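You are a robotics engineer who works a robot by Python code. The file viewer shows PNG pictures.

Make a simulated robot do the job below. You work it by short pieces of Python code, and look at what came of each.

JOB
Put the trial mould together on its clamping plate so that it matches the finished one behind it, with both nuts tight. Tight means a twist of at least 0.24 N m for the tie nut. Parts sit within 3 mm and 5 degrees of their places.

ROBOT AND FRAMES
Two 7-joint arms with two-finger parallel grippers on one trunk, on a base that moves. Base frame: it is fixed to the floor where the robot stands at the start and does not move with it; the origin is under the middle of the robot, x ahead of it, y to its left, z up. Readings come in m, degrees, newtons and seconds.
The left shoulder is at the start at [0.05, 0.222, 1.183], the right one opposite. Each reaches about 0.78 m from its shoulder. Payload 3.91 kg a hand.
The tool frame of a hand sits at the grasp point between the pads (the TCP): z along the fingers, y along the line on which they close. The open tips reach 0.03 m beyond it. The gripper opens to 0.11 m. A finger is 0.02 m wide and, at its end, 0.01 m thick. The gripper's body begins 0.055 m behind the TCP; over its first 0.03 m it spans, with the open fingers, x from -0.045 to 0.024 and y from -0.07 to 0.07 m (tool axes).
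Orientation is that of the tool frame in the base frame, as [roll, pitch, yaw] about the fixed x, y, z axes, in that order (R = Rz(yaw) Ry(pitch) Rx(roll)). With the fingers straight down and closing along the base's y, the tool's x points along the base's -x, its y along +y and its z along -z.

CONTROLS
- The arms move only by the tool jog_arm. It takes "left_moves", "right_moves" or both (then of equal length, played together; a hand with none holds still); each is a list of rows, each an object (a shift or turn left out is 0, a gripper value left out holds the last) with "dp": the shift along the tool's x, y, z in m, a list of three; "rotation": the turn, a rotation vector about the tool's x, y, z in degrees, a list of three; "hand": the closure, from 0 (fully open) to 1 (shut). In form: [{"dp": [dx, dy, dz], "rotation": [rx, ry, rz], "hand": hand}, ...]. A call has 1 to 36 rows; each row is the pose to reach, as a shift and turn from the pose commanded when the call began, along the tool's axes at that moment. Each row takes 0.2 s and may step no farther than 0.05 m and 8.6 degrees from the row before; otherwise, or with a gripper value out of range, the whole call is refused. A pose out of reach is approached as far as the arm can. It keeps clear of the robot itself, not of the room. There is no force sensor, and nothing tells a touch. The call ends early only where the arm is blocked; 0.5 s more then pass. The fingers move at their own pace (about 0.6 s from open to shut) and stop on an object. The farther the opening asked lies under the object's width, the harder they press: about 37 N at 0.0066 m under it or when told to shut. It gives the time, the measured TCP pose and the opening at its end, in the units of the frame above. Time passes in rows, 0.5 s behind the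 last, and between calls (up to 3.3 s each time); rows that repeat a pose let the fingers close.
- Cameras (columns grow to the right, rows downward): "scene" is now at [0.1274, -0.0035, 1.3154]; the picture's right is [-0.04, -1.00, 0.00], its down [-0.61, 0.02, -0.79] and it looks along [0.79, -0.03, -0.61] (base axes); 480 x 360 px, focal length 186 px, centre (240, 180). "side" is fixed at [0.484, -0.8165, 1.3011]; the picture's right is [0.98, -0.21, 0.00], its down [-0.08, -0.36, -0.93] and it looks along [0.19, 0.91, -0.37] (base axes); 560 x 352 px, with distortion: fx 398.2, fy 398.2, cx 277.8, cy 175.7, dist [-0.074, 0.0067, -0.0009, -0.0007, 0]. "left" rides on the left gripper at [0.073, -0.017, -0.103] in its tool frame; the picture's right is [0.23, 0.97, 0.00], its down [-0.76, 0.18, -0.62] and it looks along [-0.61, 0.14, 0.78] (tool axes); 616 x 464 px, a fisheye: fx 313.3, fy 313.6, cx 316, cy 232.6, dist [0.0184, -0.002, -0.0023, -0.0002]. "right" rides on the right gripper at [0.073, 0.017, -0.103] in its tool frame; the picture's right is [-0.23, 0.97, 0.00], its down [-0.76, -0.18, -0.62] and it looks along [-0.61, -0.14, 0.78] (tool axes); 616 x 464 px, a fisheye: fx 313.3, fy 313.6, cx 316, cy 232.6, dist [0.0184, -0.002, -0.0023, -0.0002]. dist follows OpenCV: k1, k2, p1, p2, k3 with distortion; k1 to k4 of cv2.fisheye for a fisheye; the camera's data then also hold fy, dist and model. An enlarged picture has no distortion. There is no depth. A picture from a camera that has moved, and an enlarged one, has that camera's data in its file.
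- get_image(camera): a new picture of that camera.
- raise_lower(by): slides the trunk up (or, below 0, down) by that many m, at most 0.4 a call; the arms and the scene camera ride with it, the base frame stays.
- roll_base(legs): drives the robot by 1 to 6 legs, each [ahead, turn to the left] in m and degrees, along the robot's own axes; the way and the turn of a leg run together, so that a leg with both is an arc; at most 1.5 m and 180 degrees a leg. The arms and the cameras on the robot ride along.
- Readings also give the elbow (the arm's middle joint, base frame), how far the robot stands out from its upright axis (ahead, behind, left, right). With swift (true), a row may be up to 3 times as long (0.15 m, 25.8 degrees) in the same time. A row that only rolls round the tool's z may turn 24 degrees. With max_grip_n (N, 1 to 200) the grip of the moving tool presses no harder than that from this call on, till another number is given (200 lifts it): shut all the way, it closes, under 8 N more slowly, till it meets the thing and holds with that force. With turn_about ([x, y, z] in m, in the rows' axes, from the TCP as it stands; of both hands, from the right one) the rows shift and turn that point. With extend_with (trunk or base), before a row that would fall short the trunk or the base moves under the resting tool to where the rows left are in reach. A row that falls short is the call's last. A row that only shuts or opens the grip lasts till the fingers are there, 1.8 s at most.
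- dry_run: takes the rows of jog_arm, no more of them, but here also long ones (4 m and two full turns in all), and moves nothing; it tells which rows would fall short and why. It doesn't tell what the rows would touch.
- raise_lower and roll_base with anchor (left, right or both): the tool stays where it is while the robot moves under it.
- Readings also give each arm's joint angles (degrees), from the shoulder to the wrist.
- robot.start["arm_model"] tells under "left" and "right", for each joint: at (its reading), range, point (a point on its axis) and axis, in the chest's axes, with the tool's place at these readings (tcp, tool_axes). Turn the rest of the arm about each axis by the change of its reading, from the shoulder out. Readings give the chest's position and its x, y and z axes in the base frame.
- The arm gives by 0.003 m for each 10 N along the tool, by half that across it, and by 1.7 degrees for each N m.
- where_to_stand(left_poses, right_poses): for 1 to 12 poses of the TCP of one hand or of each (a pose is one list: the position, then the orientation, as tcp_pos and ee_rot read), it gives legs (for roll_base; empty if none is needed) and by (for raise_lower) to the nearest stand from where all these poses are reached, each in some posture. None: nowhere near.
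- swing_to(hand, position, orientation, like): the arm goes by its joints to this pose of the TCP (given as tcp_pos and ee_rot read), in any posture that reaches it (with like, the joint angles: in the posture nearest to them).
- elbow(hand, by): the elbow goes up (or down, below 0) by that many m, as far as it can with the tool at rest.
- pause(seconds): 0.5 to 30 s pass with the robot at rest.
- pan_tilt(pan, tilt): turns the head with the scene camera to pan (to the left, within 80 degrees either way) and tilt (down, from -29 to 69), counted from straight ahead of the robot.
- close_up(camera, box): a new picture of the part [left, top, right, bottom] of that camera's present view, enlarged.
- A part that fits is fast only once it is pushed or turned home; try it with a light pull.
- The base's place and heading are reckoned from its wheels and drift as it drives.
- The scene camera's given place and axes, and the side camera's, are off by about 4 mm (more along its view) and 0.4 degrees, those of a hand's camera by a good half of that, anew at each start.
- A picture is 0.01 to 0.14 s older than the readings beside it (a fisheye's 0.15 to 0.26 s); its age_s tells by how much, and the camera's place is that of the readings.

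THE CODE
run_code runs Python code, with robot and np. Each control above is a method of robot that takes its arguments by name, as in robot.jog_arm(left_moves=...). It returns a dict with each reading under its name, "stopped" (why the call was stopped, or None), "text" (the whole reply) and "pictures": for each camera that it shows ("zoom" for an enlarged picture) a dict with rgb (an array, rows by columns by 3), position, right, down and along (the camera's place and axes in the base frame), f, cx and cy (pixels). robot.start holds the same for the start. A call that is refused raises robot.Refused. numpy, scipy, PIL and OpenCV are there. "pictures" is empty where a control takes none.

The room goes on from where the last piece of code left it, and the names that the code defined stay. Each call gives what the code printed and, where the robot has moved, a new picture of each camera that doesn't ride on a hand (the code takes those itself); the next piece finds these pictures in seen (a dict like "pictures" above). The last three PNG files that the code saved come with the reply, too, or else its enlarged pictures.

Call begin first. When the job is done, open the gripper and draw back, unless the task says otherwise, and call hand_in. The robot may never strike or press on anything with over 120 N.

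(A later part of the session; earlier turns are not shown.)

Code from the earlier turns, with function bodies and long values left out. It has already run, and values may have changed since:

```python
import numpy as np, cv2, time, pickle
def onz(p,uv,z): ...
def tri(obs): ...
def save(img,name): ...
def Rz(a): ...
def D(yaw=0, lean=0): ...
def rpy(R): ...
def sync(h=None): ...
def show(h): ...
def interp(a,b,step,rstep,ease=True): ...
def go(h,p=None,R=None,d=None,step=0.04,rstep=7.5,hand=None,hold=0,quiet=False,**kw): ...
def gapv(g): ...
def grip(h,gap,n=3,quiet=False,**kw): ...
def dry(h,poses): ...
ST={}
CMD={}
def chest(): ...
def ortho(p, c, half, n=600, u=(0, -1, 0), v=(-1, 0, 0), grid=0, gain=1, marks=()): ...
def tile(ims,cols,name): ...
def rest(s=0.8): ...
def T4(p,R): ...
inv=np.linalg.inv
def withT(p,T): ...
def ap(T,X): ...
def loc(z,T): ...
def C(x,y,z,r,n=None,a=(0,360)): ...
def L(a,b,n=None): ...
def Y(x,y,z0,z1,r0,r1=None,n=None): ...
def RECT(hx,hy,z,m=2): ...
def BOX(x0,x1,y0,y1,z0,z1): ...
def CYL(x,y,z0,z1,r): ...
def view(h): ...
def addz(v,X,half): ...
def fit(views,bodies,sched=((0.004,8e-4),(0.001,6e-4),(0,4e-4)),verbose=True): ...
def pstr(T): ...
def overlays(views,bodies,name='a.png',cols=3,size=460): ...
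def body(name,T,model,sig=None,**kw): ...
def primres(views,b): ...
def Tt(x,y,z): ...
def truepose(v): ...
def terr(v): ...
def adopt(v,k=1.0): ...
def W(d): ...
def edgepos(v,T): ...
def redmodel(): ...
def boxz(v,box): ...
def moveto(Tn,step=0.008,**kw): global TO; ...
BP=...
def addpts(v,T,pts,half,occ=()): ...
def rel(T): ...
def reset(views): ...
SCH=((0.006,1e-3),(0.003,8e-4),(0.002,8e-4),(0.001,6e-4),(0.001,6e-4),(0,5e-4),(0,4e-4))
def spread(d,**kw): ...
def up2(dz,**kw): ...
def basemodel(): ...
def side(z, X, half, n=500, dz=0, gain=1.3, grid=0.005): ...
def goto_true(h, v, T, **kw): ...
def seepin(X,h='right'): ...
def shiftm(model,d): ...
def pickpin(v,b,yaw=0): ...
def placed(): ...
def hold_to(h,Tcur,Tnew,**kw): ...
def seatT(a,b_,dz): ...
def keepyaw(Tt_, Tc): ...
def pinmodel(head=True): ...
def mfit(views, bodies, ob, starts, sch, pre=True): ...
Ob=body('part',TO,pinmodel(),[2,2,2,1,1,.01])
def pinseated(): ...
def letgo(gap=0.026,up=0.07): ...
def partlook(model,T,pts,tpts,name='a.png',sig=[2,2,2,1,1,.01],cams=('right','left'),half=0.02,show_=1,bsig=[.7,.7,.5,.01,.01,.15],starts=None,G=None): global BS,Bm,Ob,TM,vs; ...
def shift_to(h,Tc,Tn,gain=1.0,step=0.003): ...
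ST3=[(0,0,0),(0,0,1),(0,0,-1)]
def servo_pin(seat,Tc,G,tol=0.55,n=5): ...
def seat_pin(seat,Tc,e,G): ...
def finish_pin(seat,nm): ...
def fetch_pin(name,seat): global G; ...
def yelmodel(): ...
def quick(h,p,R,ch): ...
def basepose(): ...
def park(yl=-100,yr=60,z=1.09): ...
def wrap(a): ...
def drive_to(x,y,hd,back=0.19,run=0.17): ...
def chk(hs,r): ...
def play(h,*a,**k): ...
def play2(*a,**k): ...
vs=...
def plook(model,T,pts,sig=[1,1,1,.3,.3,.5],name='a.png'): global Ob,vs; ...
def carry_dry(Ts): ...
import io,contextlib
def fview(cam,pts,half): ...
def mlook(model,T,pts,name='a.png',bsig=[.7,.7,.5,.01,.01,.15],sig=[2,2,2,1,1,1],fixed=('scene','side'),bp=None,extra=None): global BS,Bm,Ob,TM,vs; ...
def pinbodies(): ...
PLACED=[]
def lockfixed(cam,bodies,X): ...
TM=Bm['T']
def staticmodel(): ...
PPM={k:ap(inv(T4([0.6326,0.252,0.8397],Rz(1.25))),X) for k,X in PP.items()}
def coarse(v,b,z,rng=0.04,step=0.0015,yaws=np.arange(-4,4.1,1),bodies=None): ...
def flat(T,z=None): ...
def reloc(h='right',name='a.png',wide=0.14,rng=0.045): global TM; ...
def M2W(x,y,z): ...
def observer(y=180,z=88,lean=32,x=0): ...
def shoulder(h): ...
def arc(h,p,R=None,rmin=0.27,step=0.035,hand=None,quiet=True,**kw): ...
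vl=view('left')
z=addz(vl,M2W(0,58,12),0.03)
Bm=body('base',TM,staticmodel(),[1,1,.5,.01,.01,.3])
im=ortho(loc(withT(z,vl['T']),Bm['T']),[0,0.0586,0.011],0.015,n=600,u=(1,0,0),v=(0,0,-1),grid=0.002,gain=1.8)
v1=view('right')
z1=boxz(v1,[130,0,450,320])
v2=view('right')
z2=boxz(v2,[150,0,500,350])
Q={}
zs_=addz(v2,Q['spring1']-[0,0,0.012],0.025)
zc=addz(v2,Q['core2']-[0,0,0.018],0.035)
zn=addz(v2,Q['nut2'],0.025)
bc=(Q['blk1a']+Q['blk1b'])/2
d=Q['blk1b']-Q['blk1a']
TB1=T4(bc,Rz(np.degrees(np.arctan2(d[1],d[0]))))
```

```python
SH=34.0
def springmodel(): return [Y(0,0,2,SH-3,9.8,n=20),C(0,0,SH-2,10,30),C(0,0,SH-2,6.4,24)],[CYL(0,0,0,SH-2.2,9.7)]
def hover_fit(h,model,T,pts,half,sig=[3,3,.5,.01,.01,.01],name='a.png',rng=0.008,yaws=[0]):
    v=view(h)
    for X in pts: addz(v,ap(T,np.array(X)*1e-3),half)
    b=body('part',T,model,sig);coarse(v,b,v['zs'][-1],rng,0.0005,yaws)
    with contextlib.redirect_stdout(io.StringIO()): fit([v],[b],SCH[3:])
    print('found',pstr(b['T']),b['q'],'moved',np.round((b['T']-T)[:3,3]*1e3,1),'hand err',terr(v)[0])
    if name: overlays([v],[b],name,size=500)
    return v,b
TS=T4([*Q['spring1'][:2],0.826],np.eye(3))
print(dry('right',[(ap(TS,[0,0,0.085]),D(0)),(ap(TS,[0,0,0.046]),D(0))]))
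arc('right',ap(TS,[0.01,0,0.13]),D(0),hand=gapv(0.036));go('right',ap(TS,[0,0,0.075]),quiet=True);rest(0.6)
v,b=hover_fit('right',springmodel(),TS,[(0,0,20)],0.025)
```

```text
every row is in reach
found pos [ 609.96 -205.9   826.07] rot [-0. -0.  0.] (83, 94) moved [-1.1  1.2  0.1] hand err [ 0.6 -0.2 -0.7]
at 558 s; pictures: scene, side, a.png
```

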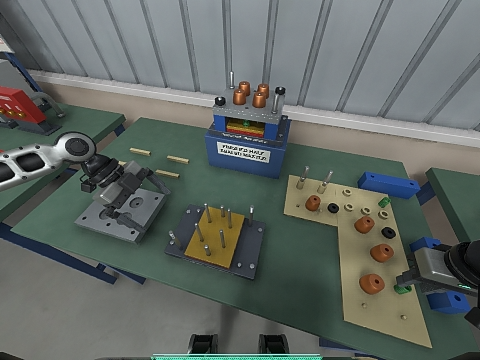

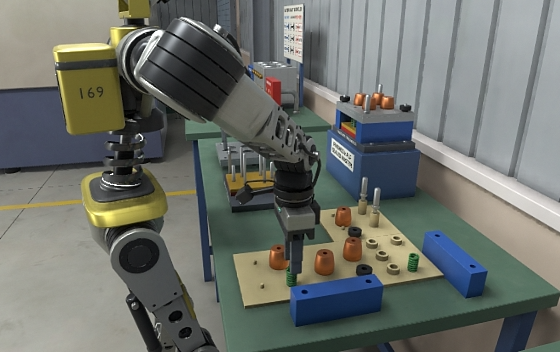

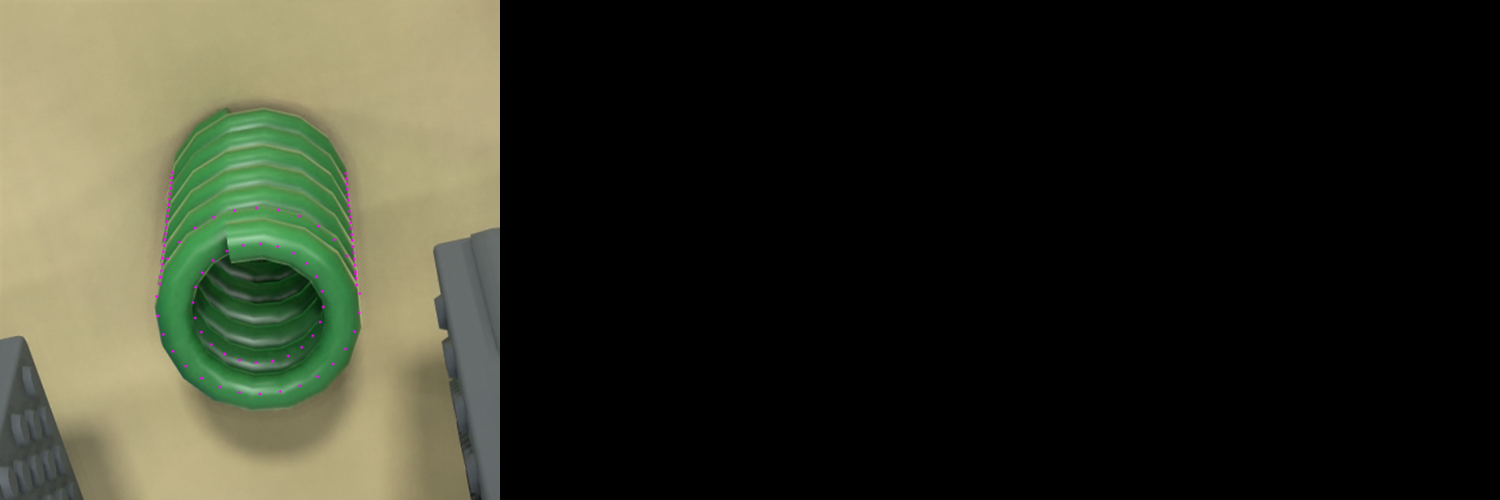

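```python
def springmodel(): return [Y(0,0,2,SH-3,9.8,n=20),C(0,0,SH-1.5,10,30,(-90,90)),C(0,0,SH-1.5,6.4,24),C(0,0,1.8,10,30)],[CYL(0,0,0,SH-2.2,9.7)]
def pick(h,v,Tobj,zt,R,force,lift_=0.03,step=0.012):
    # TCP to height zt above the object's origin; returns the object's pose in the tool
    Tg=T4(Tobj[:3,3]+[0,0,zt],R);cur=truepose(v)[2,3]
    goto_true(h,v,T4([*Tg[:2,3],cur],R),quiet=True);go(h,d=[0,0,Tg[2,3]-cur],step=step,quiet=True);rest(0.5)
    grip(h,0,n=2,max_grip_n=force)
    go(h,d=[0,0,0.012],step=0.004,quiet=True);go(h,d=[0,0,lift_-0.012],step=0.015,quiet=True)
    return inv(Tg)@Tobj
TS=b['T'].copy();TS[0,3]+=0.0013
G=pick('right',v,TS,0.046,D(0),12,0.06)
def to_mould(G,x,y,z,R,zsafe=135,via=None):
    # carries the held part (origin at its bottom) to mould position x,y,z (mm)
    off=R@G[:3,3];p=CMD['right'][0];zs_=M2W(0,0,zsafe)[2]-off[2]
    arc('right',[max(p[0],shoulder('right')[0]+0.26),p[1],max(p[2],zs_)],CMD['right'][1]);arc('right',M2W(x,y,zsafe)-off,R)
    go('right',M2W(x,y,z)-off,step=0.015,quiet=True);rest()
to_mould(G,56,0,77,D(0));show('right')
r_=partlook(springmodel(),None,[(0,0,10)],BP[:4]+[(56,0,65),(-56,0,65),(28,30,20),(-28,-30,20)],G=G,sig=[1,.7,1,.5,.5,.01],half=0.025)
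```

```text
right t=561 pos [ 0.6113 -0.2057  0.8727] meas-cmd mm [ 0.6  0.  -0.1] rot [-0.27 -0.27  0.07] gap 0.02 q [54.6, 99.8, -99.0, 132.2, 61.3, -54.5, 58.5] stopped None
right t=573 pos [0.6584 0.2507 0.9597] meas-cmd mm [ 0.6 -2.5 -2.9] rot [-0.1 -0.   0.2] gap 0.02 q [74.1, 7.5, -85.3, 92.4, 74.4, -93.2, 100.8] stopped None
IN MOULD pos [55.09 -2.67 75.17] rot [-1.12  0.16 -1.25] q (61, 73) (659, 898) | in hand [ 0.3 -0.4 45.3] [-0.12  1.1 ] hand err [-0.4 -1.8 -2.6]
at 573 s; pictures: scene, side, a.png
```

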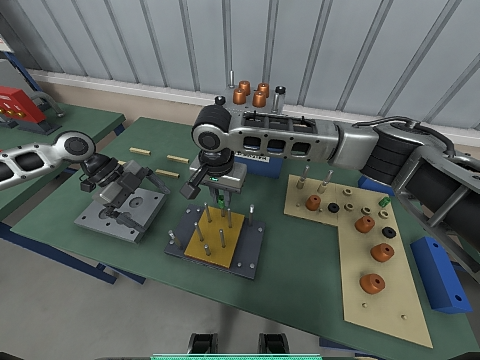

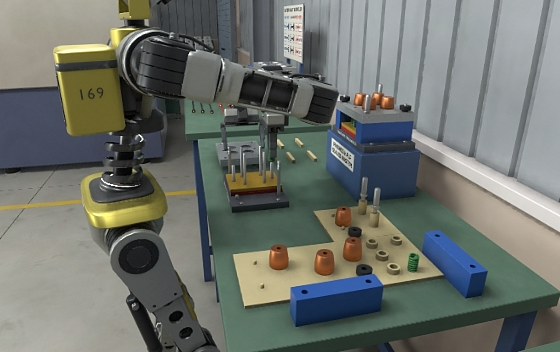

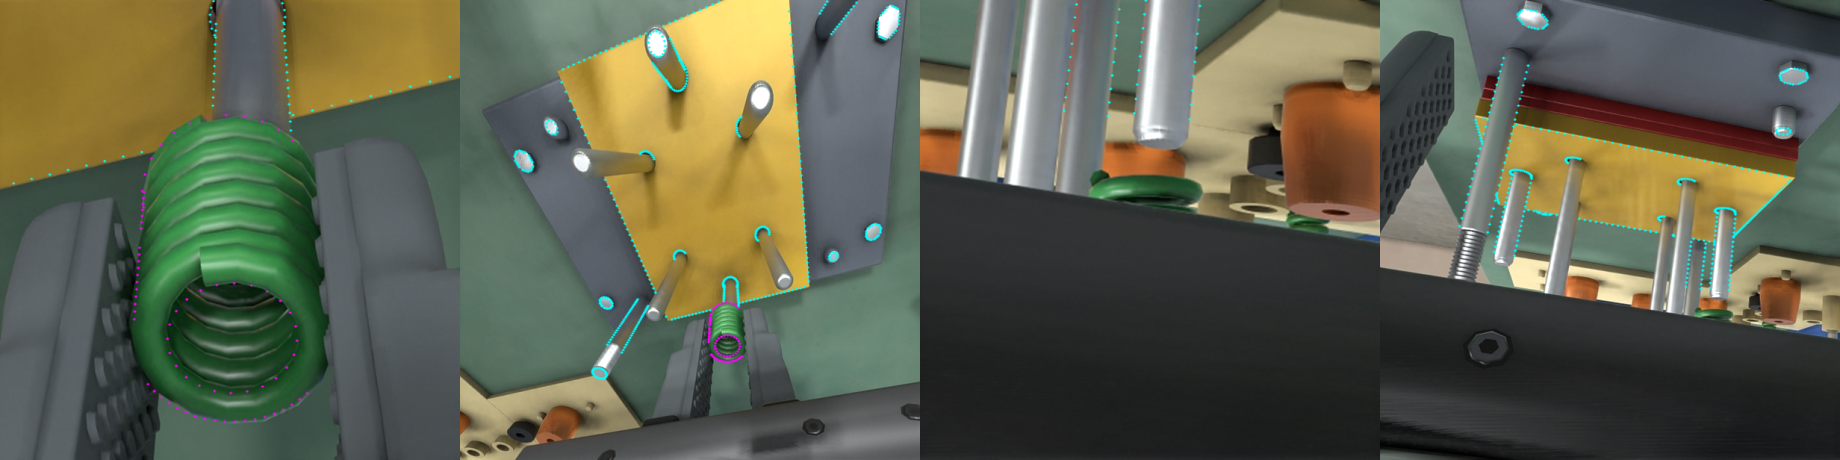

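```python
observer(y=190,z=115,lean=48)
shift_to('right',Ob['T'],TM@Tt(56.5,0,75));rest()
GP_=BP[:4]+[(56,0,65),(-56,0,65),(28,30,20),(-28,-30,20)]
r_=partlook(springmodel(),None,[(0,0,10)],GP_,G=G,sig=[1,.7,1,.3,.3,.01],half=0.025)
```

```text
IN MOULD pos [55.62  1.49 75.26] rot [-0.32 -0.13 -1.23] q (97, 120) (696, 948) | in hand [ 0.7 -0.1 44.5] [0.27 0.34] hand err [-1.2 -0.7 -2.8]
at 576 s; pictures: scene, side, a.png
```

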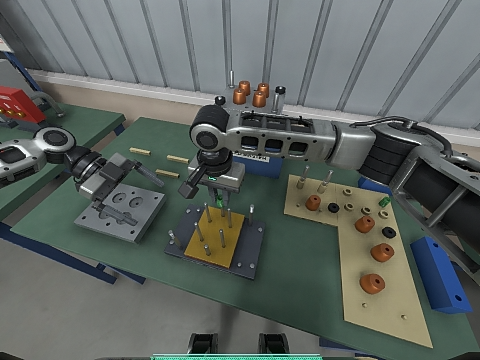

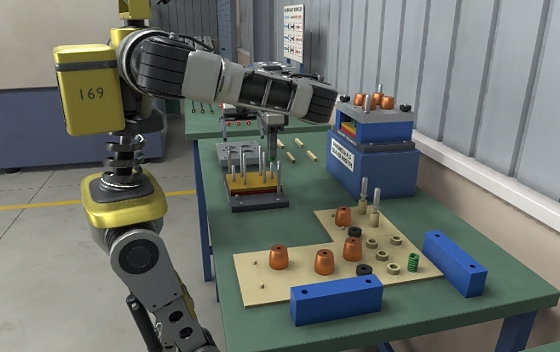

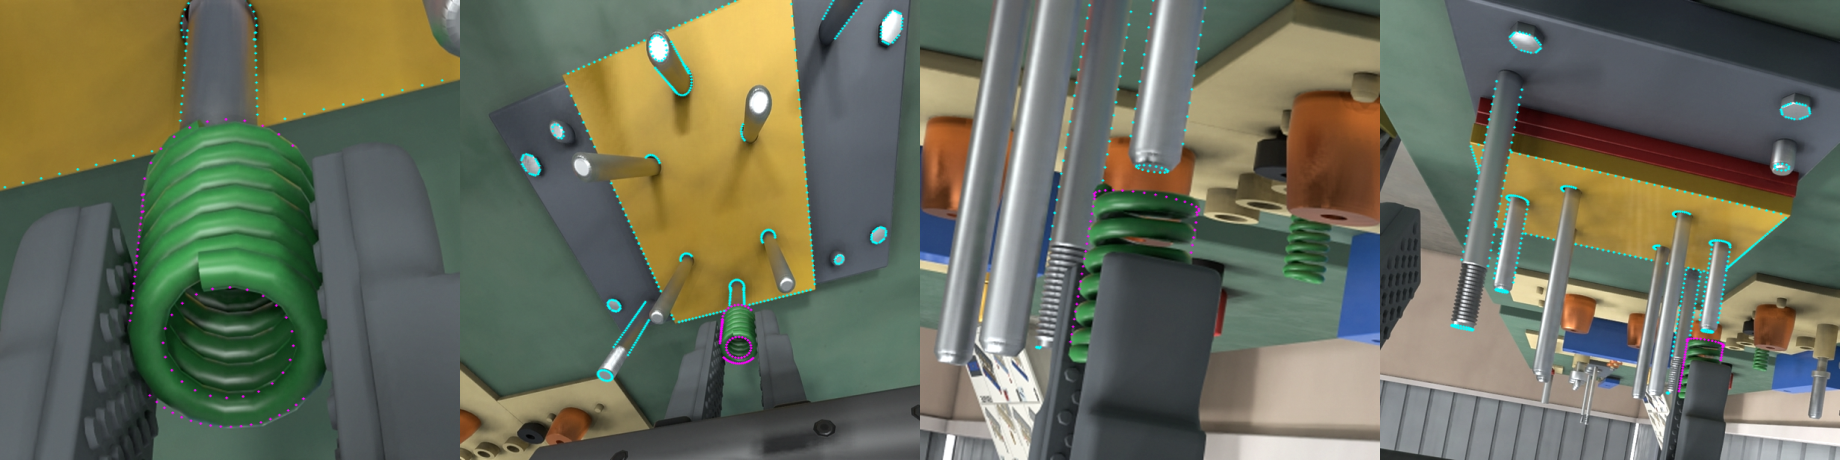

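```python
G=inv(truepose(vs[0]))@Ob['T']
def spring_down(x):
    shift_to('right',Ob['T'],TM@Tt(x,0,72.5),0.8,step=0.002);go('right',d=[0,0,-0.012],step=0.002,quiet=True);rest(0.6)
    r=partlook(springmodel(),None,[(0,0,10)],GP_,G=G,sig=[1,.7,1.5,.3,.3,.01],half=0.025,name=None)
    assert abs(r[2,3]-0.0605)<0.003 and np.hypot(r[0,3]-x*1e-3,r[1,3])<0.0025
    shift_to('right',Ob['T'],TM@Tt(x,0,23),0.7,step=0.006);rest(0.6)
    r=partlook(springmodel(),None,[(0,0,10)],GP_,G=G,sig=[1,.7,1.5,.3,.3,.01],half=0.025);return r
r=spring_down(56)
```

```text
IN MOULD pos [56.97 -0.53 61.58] rot [-0.38  0.11 -1.19] q (97, 118) (678, 903) | in hand [ 0.6 -0.2 44.7] [0.21 0.48] hand err [-0.3 -1.6 -1.3]
IN MOULD pos [56.39  0.08 23.43] rot [-0.95 -0.06 -1.1 ] q (79, 97) (583, 793) | in hand [ 0.7 -0.2 44.5] [0.2  0.95] hand err [-0.  -1.  -1.3]
at 583 s; pictures: scene, side, a.png
```

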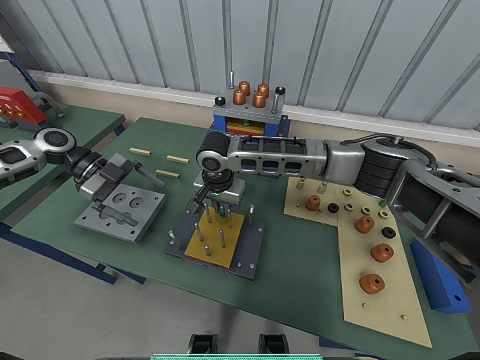

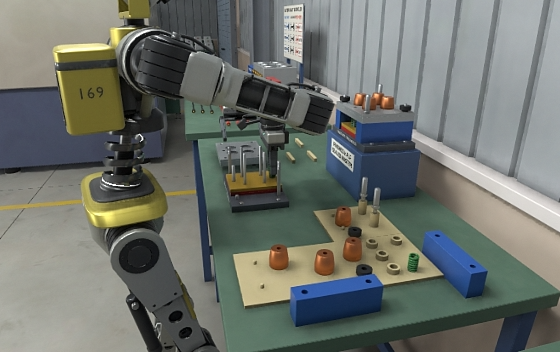

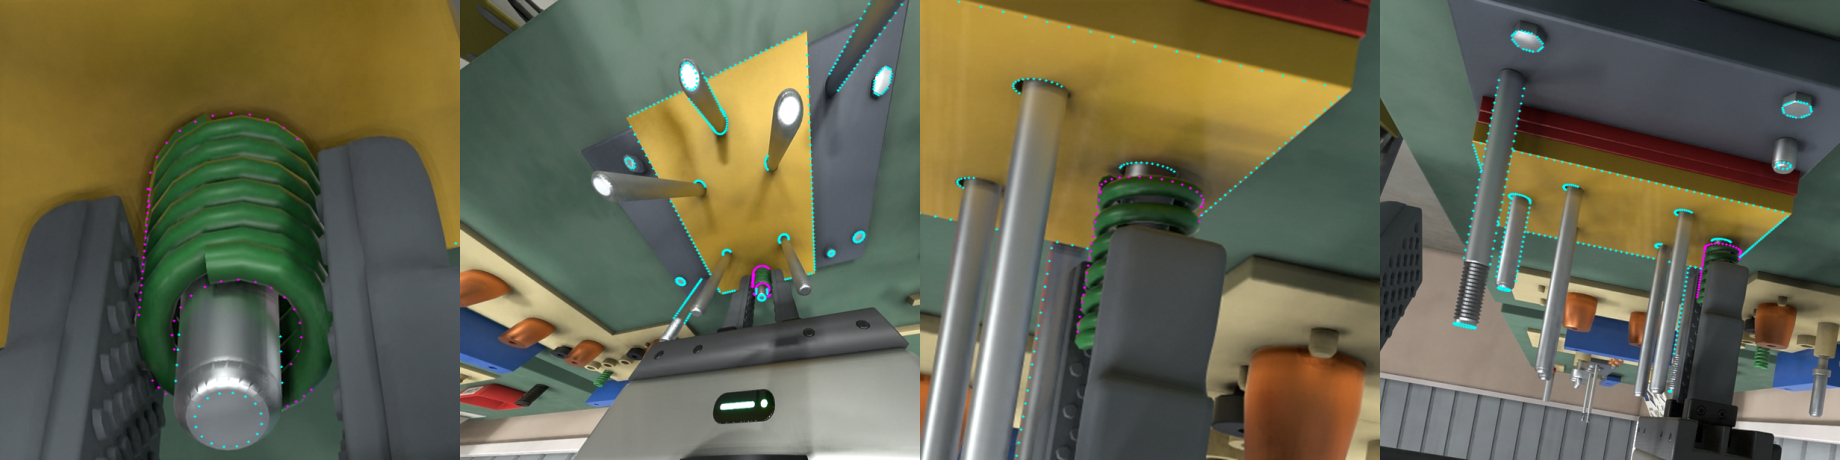

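```python
def release(h,gap,up,step=0.02):
    g=ST[h+'_finger_gap'];grip(h,g+0.005,n=2,quiet=True);grip(h,gap,n=2,quiet=True);go(h,d=[0,0,up],step=step,quiet=True)
shift_to('right',Ob['T'],TM@Tt(56,0,21),0.5,step=0.002);release('right',0.03,0.11);rest(0.5)
r=partlook(springmodel(),TM@Tt(56,0,21),[(0,0,15)],GP_,sig=[1,1,1.5,.3,.3,.01],half=0.025,name='b.png');adopt(vs[0],0.7)
PLACED.append(('spring1',r,springmodel()))
X=ap(TM,PPM['spring2']);TS=T4([X[0],X[1],0.826],np.eye(3));print(X)
arc('right',ap(TS,[0,0,0.18]),D(0),hand=gapv(0.036));go('right',ap(TS,[0,0,0.075]),step=0.02,quiet=True);rest(0.6)
v,b=hover_fit('right',springmodel(),TS,[(0,0,20)],0.025)
```

```text
IN MOULD pos [56.44  0.63 20.91] rot [0.04 0.1  0.09] q (152, 191) (647, 867) | in hand [ -1.8  -1.1 153.7] [-0.01 -0.05] hand err [-2.   0.2 -2.3]
[ 0.8605 -0.2114  0.8571]
found pos [ 861.08 -209.34  825.87] rot [-0. -0.  0.] (103, 111) moved [ 0.6  2.1 -0.1] hand err [ 1.1 -0.9  2.9]
at 596 s; pictures: scene, side, b.png, a.png
```

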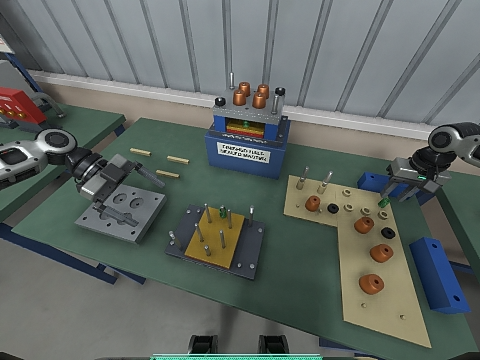

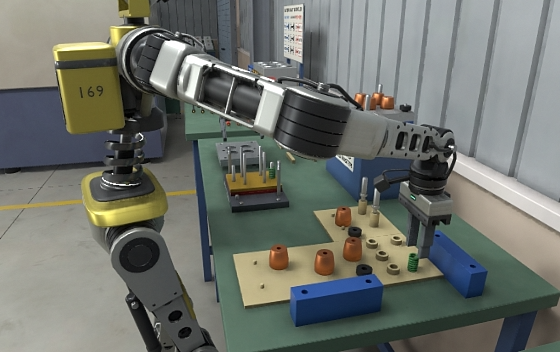

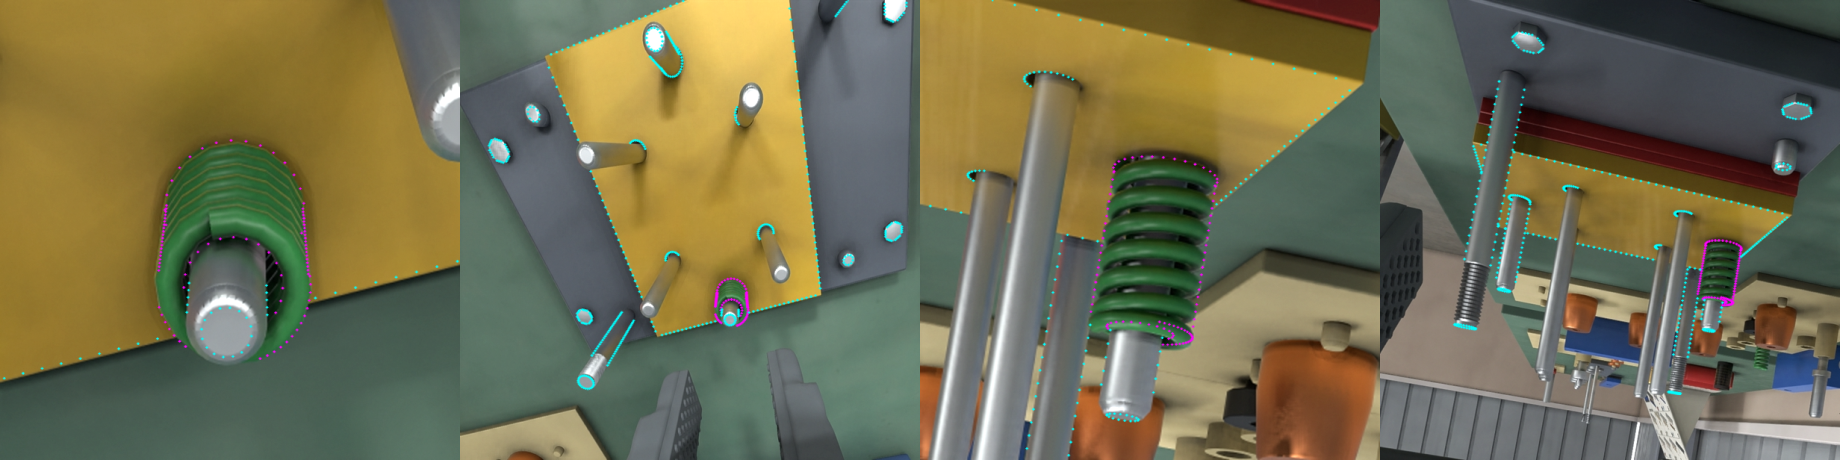

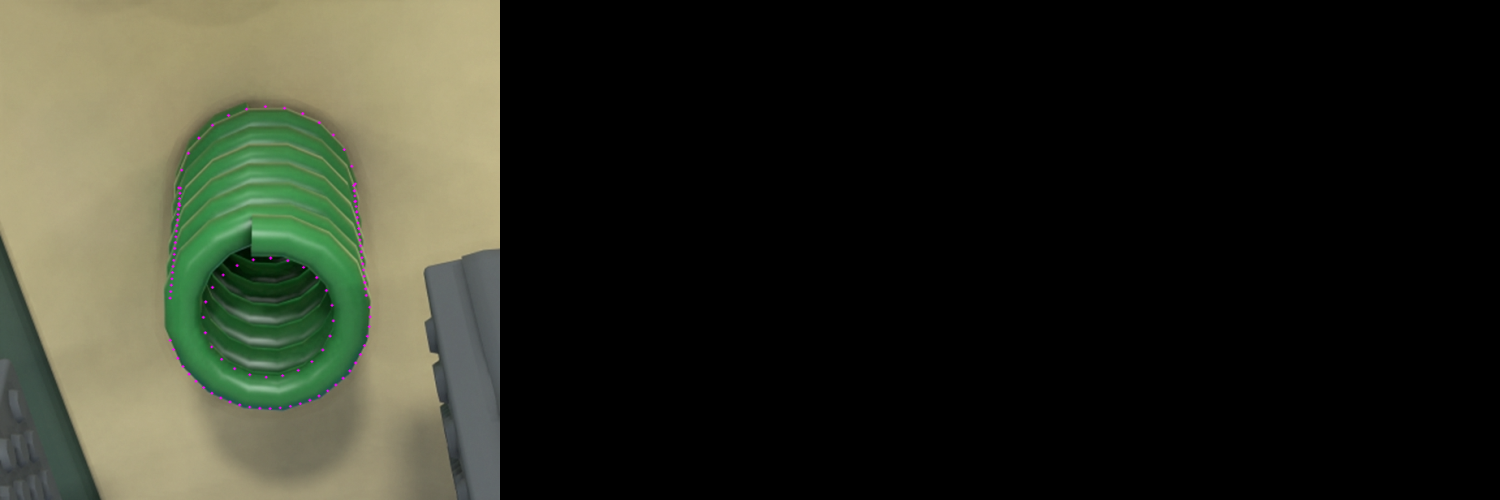

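```python
adopt(v,0.5)
G=pick('right',v,b['T'],0.046,D(0),12,0.06);assert 0.017<ST['right_finger_gap']<0.022
to_mould(G,-56,0,78,D(0))
r_=partlook(springmodel(),None,[(0,0,10)],GP_,G=G,sig=[1,.7,1,.3,.3,.01],half=0.025,name=None);G=inv(truepose(vs[0]))@Ob['T']
for i in range(3):
    shift_to('right',Ob['T'],TM@Tt(-56,0,75),0.8);rest(0.6)
    r_=partlook(springmodel(),None,[(0,0,10)],GP_,G=G,sig=[1,.7,1,.3,.3,.01],half=0.025,name='b.png')
    if np.hypot(r_[0,3]+0.056,r_[1,3])<0.0012: break
r=spring_down(-56)
```

```text
right t=600 pos [ 0.8601 -0.2089  0.87  ] meas-cmd mm [ 0.1 -0.5  1. ] rot [-0.03 -0.09  0.09] gap 0.0195 q [60.3, 65.6, -79.4, 75.4, 82.6, -70.9, 26.6] stopped None
IN MOULD pos [-57.31  -1.29  82.  ] rot [-0.12  0.18 -1.65] q (51, 82) (628, 785) | in hand [ 0.5 -0.2 43.1] [-0.07  0.38] hand err [-1.  -1.4  1.1]
IN MOULD pos [-55.34   1.04  73.98] rot [-0.06  0.52 -1.64] q (65, 92) (602, 769) | in hand [ 0.8  0.1 43. ] [-0.47  0.3 ] hand err [ 0.3 -0.3  0.1]
IN MOULD pos [-55.8    0.16  74.56] rot [-0.38  0.27 -1.65] q (66, 89) (607, 768) | in hand [ 0.7 -0.1 42.8] [-0.19  0.63] hand err [ 0.4  0.2 -0.4]
IN MOULD pos [-55.49  -0.84  61.66] rot [-0.27  0.62 -1.66] q (63, 87) (583, 734) | in hand [ 0.5 -0.1 43.3] [-0.52  0.53] hand err [ 0.7 -0.8  0.7]
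IN MOULD pos [-56.4    0.5   24.23] rot [-0.69  0.39 -1.75] q (52, 61) (430, 599) | in hand [ 0.8 -0.2 42.4] [-0.25  0.79] hand err [-0.  -0.1  1.2]
at 622 s; pictures: scene, side, b.png, a.png
```

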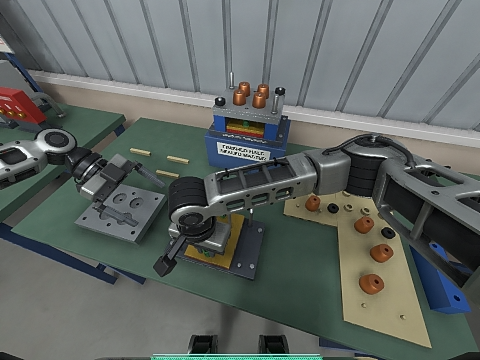

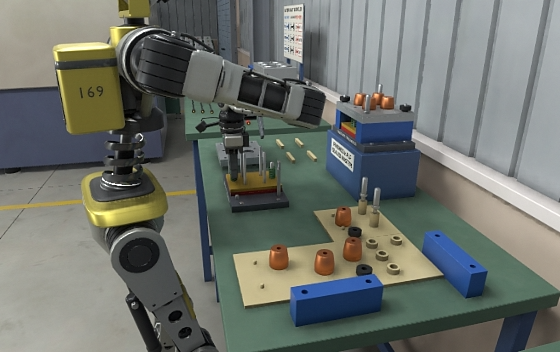

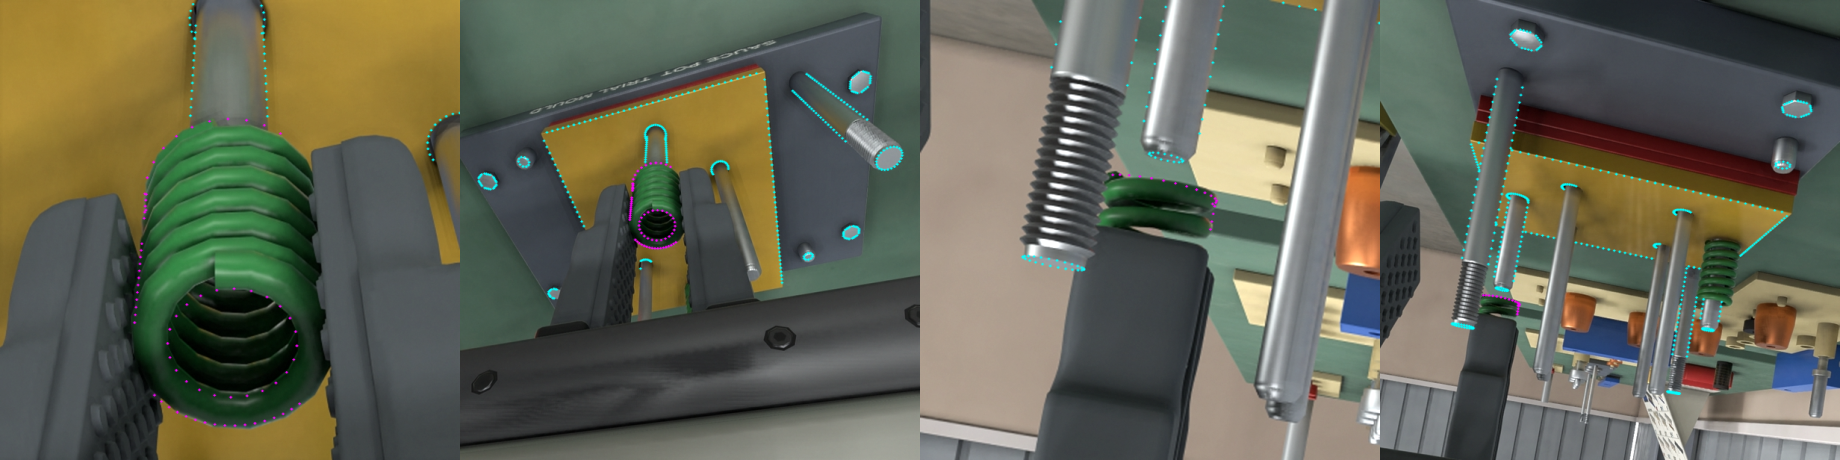

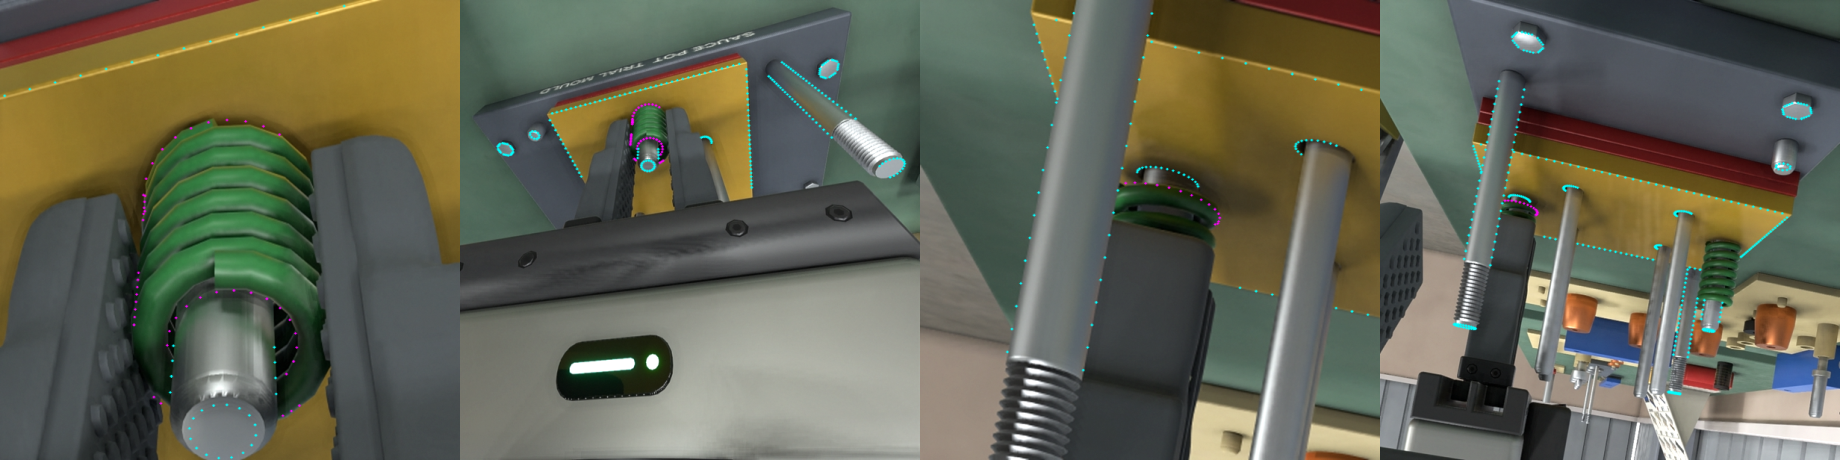

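```python
shift_to('right',Ob['T'],TM@Tt(-56,0,21.3),0.5,step=0.002);release('right',0.03,0.115);rest(0.5)
r=partlook(springmodel(),TM@Tt(-56,0,21),[(0,0,15)],GP_,sig=[1,1,1.5,.3,.3,.01],half=0.025,name='b.png');adopt(vs[0],0.7)
PLACED.append(('spring2',r,springmodel()))
BH=55.0;BL=76.6;BW=17.8
def blockmodel():
    P=RECT(BL,BW,BH)+RECT(BL,BW,0)+[C(s*58,0,BH,5.6) for s in(1,-1)]+[L((a*BL,b*BW,2),(a*BL,b*BW,BH-2)) for a in(1,-1) for b in(1,-1)]
    return P,[BOX(-BL,BL,-BW,BW,0,BH)]
TB=T4([*TB1[:2,3],0.820],TB1[:3,:3]);yb=rpy(TB[:3,:3])[2]
go('right',d=[0.04,0,0.02],quiet=True)
arc('right',ap(TB,[0,0,0.20]),D(yb),hand=gapv(0.06));go('right',ap(TB,[-0.01,0,0.125]),step=0.02,quiet=True);rest(0.6)
v,b=hover_fit('right',blockmodel(),TB,[(-60,0,45),(58,0,50),(0,0,40)],0.06,sig=[3,3,1,.01,.01,1]);primres([v],b)
```

```text
IN MOULD pos [-56.46   0.79  21.58] rot [-0.24 -0.09  0.01] q (125, 167) (577, 739) | in hand [ -0.1   0.9 158.3] [0.21 0.52] hand err [-0.6 -1.4  2.3]
found pos [ 670.51 -288.46  821.71] rot [-0.    0.    2.56] (210, 267) moved [0.5 1.1 1.7] hand err [ 1.9  1.7 -0.2]
0 line [-75.  18.  55.] 40 med 0.04 mad 0.17
1 line [-75. -18.  55.] 40 med -0.05 mad 0.09
3 line [-77. -16.  55.] 10 med -0.02 mad 0.02
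4 line [-75.  18.   0.] 40 med 0.02 mad 0.06
7 line [-77. -16.   0.] 10 med 0.04 mad 0.04
8 circ [58.  0. 55.] 33 med 0.16 mad 0.16
9 circ [-58.   0.  55.] 24 med -0.12 mad 0.28
10 line [77. 18.  2.] 17 med 0.08 mad 0.12
12 line [-77.  18.   2.] 17 med -0.07 mad 0.08
13 line [-77. -18.   2.] 17 med -0.11 mad 0.24
at 636 s; pictures: scene, side, b.png, a.png
```

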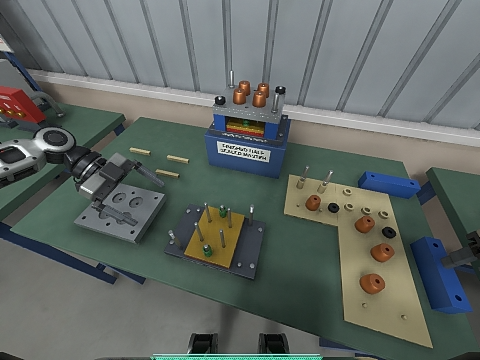

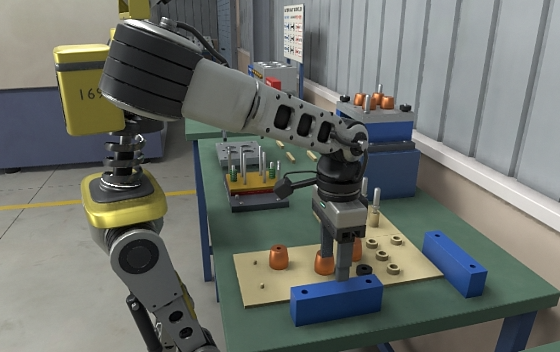

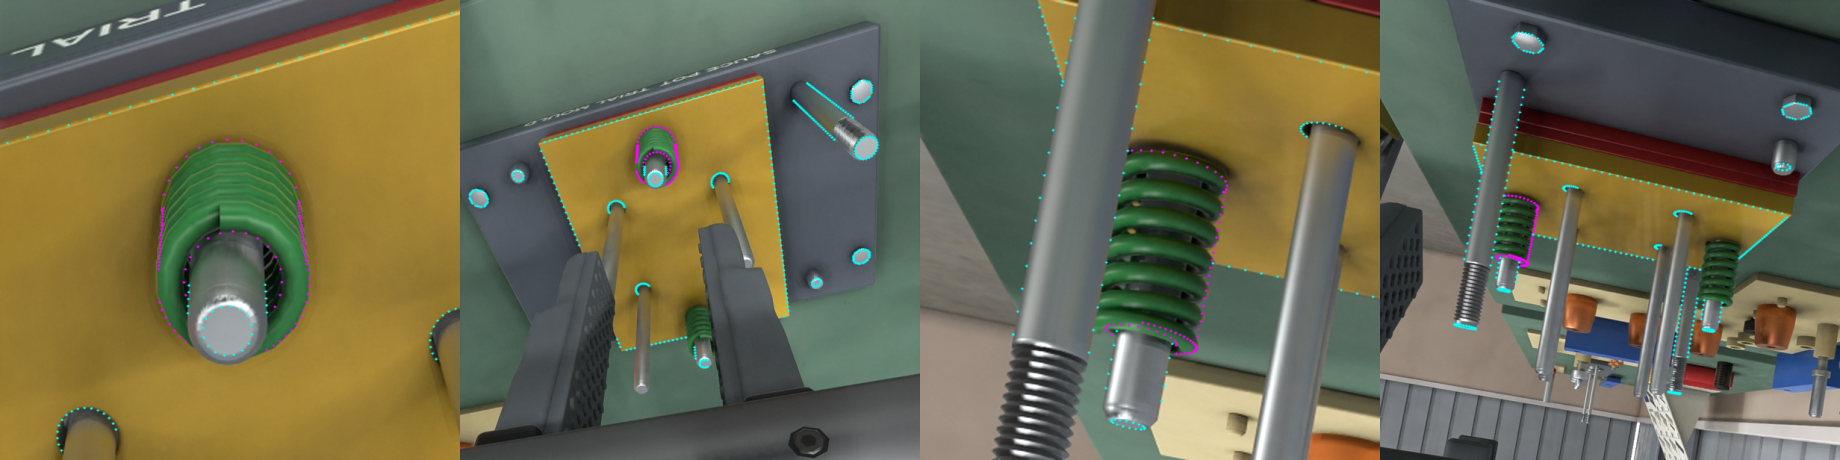

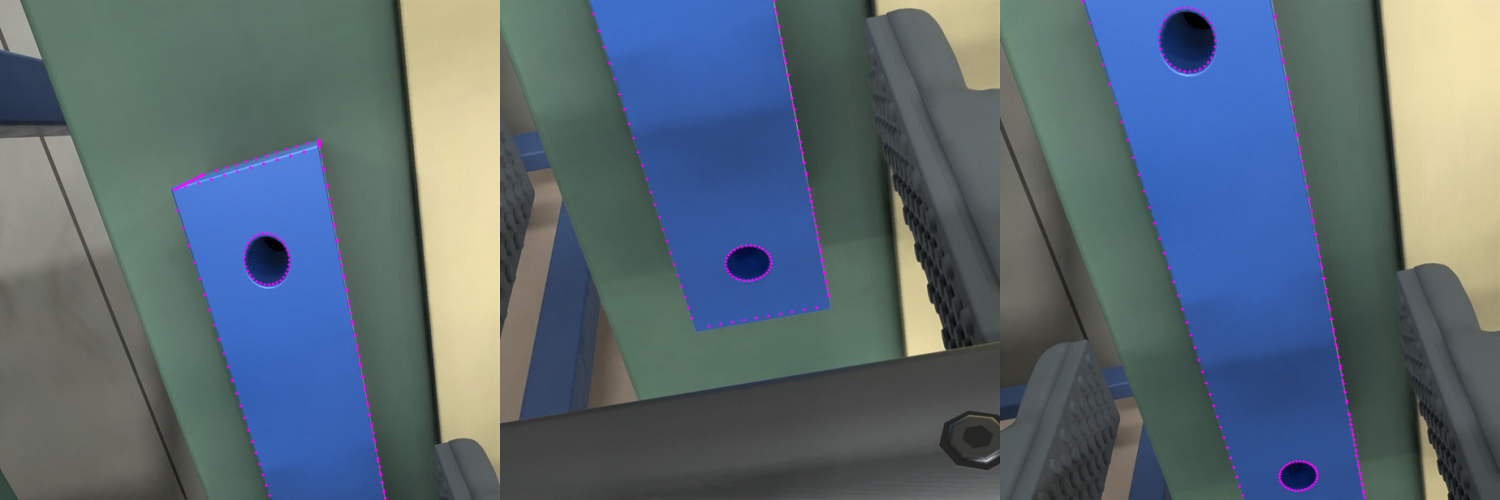

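```python
va=dict(v1);va['zs']=[z1];vb_=dict(v2);vb_['zs']=[z2];VV=[v,va,vb_]
def score(views,b): return sum(np.exp(-(r/2e-4)**2).sum() for v in views for b2,m,r in v['M'] if b2 is b)
best=[]
for BL_,BH_ in [(77,55),(77.5,55),(77,56),(77.5,56),(78,56),(77.5,57),(78,55)]:
    BL,BH=BL_,BH_
    for x in VV: x['T']=x.setdefault('T0',x['T'].copy()).copy()
    b=body('blk',TB,blockmodel(),[3,3,2,.01,.01,1]);fit(VV,[b],SCH[1:],verbose=False);best.append((score(VV,b),BL,BH,pstr(b['T'])))
for r in sorted(best,reverse=True): print(r)
_,BL,BH,_=max(best);reset(VV);b=body('blk',TB,blockmodel(),[3,3,2,.01,.01,1]);fit(VV,[b],SCH[1:]);primres(VV,b)
```

```text
(np.float64(505.1012372164614), 77.5, 55, 'pos [ 670.1  -289.32  821.04] rot [ 0.   -0.    2.55]')
(np.float64(493.9791894100621), 77.5, 56, 'pos [ 670.05 -289.25  819.98] rot [ 0.   -0.    2.57]')
(np.float64(467.0563648604941), 77.5, 57, 'pos [ 670.02 -289.25  818.99] rot [ 0.   -0.    2.57]')
(np.float64(439.0060905037793), 77, 55, 'pos [ 670.18 -288.7   822.24] rot [-0.    0.    2.59]')
(np.float64(427.39827875161075), 78, 56, 'pos [ 670.46 -289.55  818.96] rot [ 0.   -0.    2.53]')
(np.float64(425.2740825073627), 78, 55, 'pos [ 670.51 -289.62  820.02] rot [ 0.   -0.    2.52]')
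(np.float64(415.7144796006978), 77, 56, 'pos [ 670.15 -288.67  821.21] rot [-0.   0.   2.6]')
  view right shift [ 0.1 -0.3 -0.4] rot 0.12 {'blk': '232/267'}
  view right shift [-0.3  0.2 -0. ] rot 0.11 {'blk': '230/267'}
  view right shift [0.1 0.1 0.3] rot 0.02 {'blk': '135/156'}
  body blk pos [ 670.1  -289.32  821.04] rot [ 0.   -0.    2.55] sd [0.43 0.44 0.41 0.01 0.01 0.07]
0 line [-76.  18.  55.] 120 med 0.01 mad 0.08
1 line [-76. -18.  55.] 111 med -0.03 mad 0.05
2 line [ 78. -16.  55.] 30 med -0.00 mad 0.01
3 line [-78. -16.  55.] 26 med 0.04 mad 0.05
4 line [-76.  18.   0.] 80 med 0.01 mad 0.03
7 line [-78. -16.   0.] 20 med -0.04 mad 0.04
8 circ [58.  0. 55.] 99 med 0.20 mad 0.21
9 circ [-58.   0.  55.] 99 med 0.07 mad 0.09
10 line [78. 18.  2.] 35 med 0.01 mad 0.10
11 line [ 78. -18.   2.] 1 med -0.54 mad 0.54
12 line [-78.  18.   2.] 35 med 0.06 mad 0.07
13 line [-78. -18.   2.] 34 med -0.04 mad 0.06
at 636 s; pictures: none, as the robot has not moved
```

```python
BL,BH=77.5,55.2
TB=b['T'].copy();yb=rpy(TB[:3,:3])[2]
G=pick('right',v,TB,0.0675,D(yb),200,0.05);rest(0.5)
v=view('right');addz(v,ap(truepose(v)@G,[-0.06,0,0.05]),0.04);addz(v,ap(truepose(v)@G,[0,0,0.05]),0.07)
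b=body('blk',truepose(v)@G,blockmodel(),[1.5,.5,1.5,.3,1,.3]);fit([v],[b],SCH[1:]);G=inv(truepose(v))@b['T'];print(pstr(G),terr(v));overlays([v],[b],'b.png')
observer(y=200,z=125,lean=45)
to_mould(G,0,-80,110,TM[:3,:3]@D(0),zsafe=130)
BPTS=[(-58,0,55),(-70,0,10),(58,0,5),(60,17,50)]
r_=partlook(blockmodel(),None,BPTS,BP+[(58,-80,80)],G=G,sig=[1,.7,1,.4,.5,.4],half=0.03,show_=3,starts=ST3)
```

```text
right t=641 pos [ 0.6692 -0.2915  0.8896] meas-cmd mm [ 0.5 -1.1  0.9] rot [-0.2  -0.1   0.05] gap 0.0355 q [64.9, 103.9, -99.3, 115.0, 80.5, -57.4, 27.9] stopped None
  view right shift [-0.1 -0.3  0.2] rot 0.03 {'blk': '111/126'}
  body blk pos [ 668.24 -289.85  870.39] rot [0.03 0.26 2.63] sd [0.71 0.42 0.67 0.12 0.23 0.12]
pos [-0.7   0.53 68.53] rot [-179.94    0.1   179.97] (array([-0.7,  0.1,  0.2]), array([-0.24, -0.05, -0.05]))
IN MOULD pos [ -0.67 -79.78 106.55] rot [ 0.37 -0.23  0.47] q (159, 178) (577, 739) | in hand [-1.   0.7 68.4] [ 0.36 -0.18] hand err [-1.   0.3 -3.1]
at 653 s; pictures: scene, side, b.png, a.png
```

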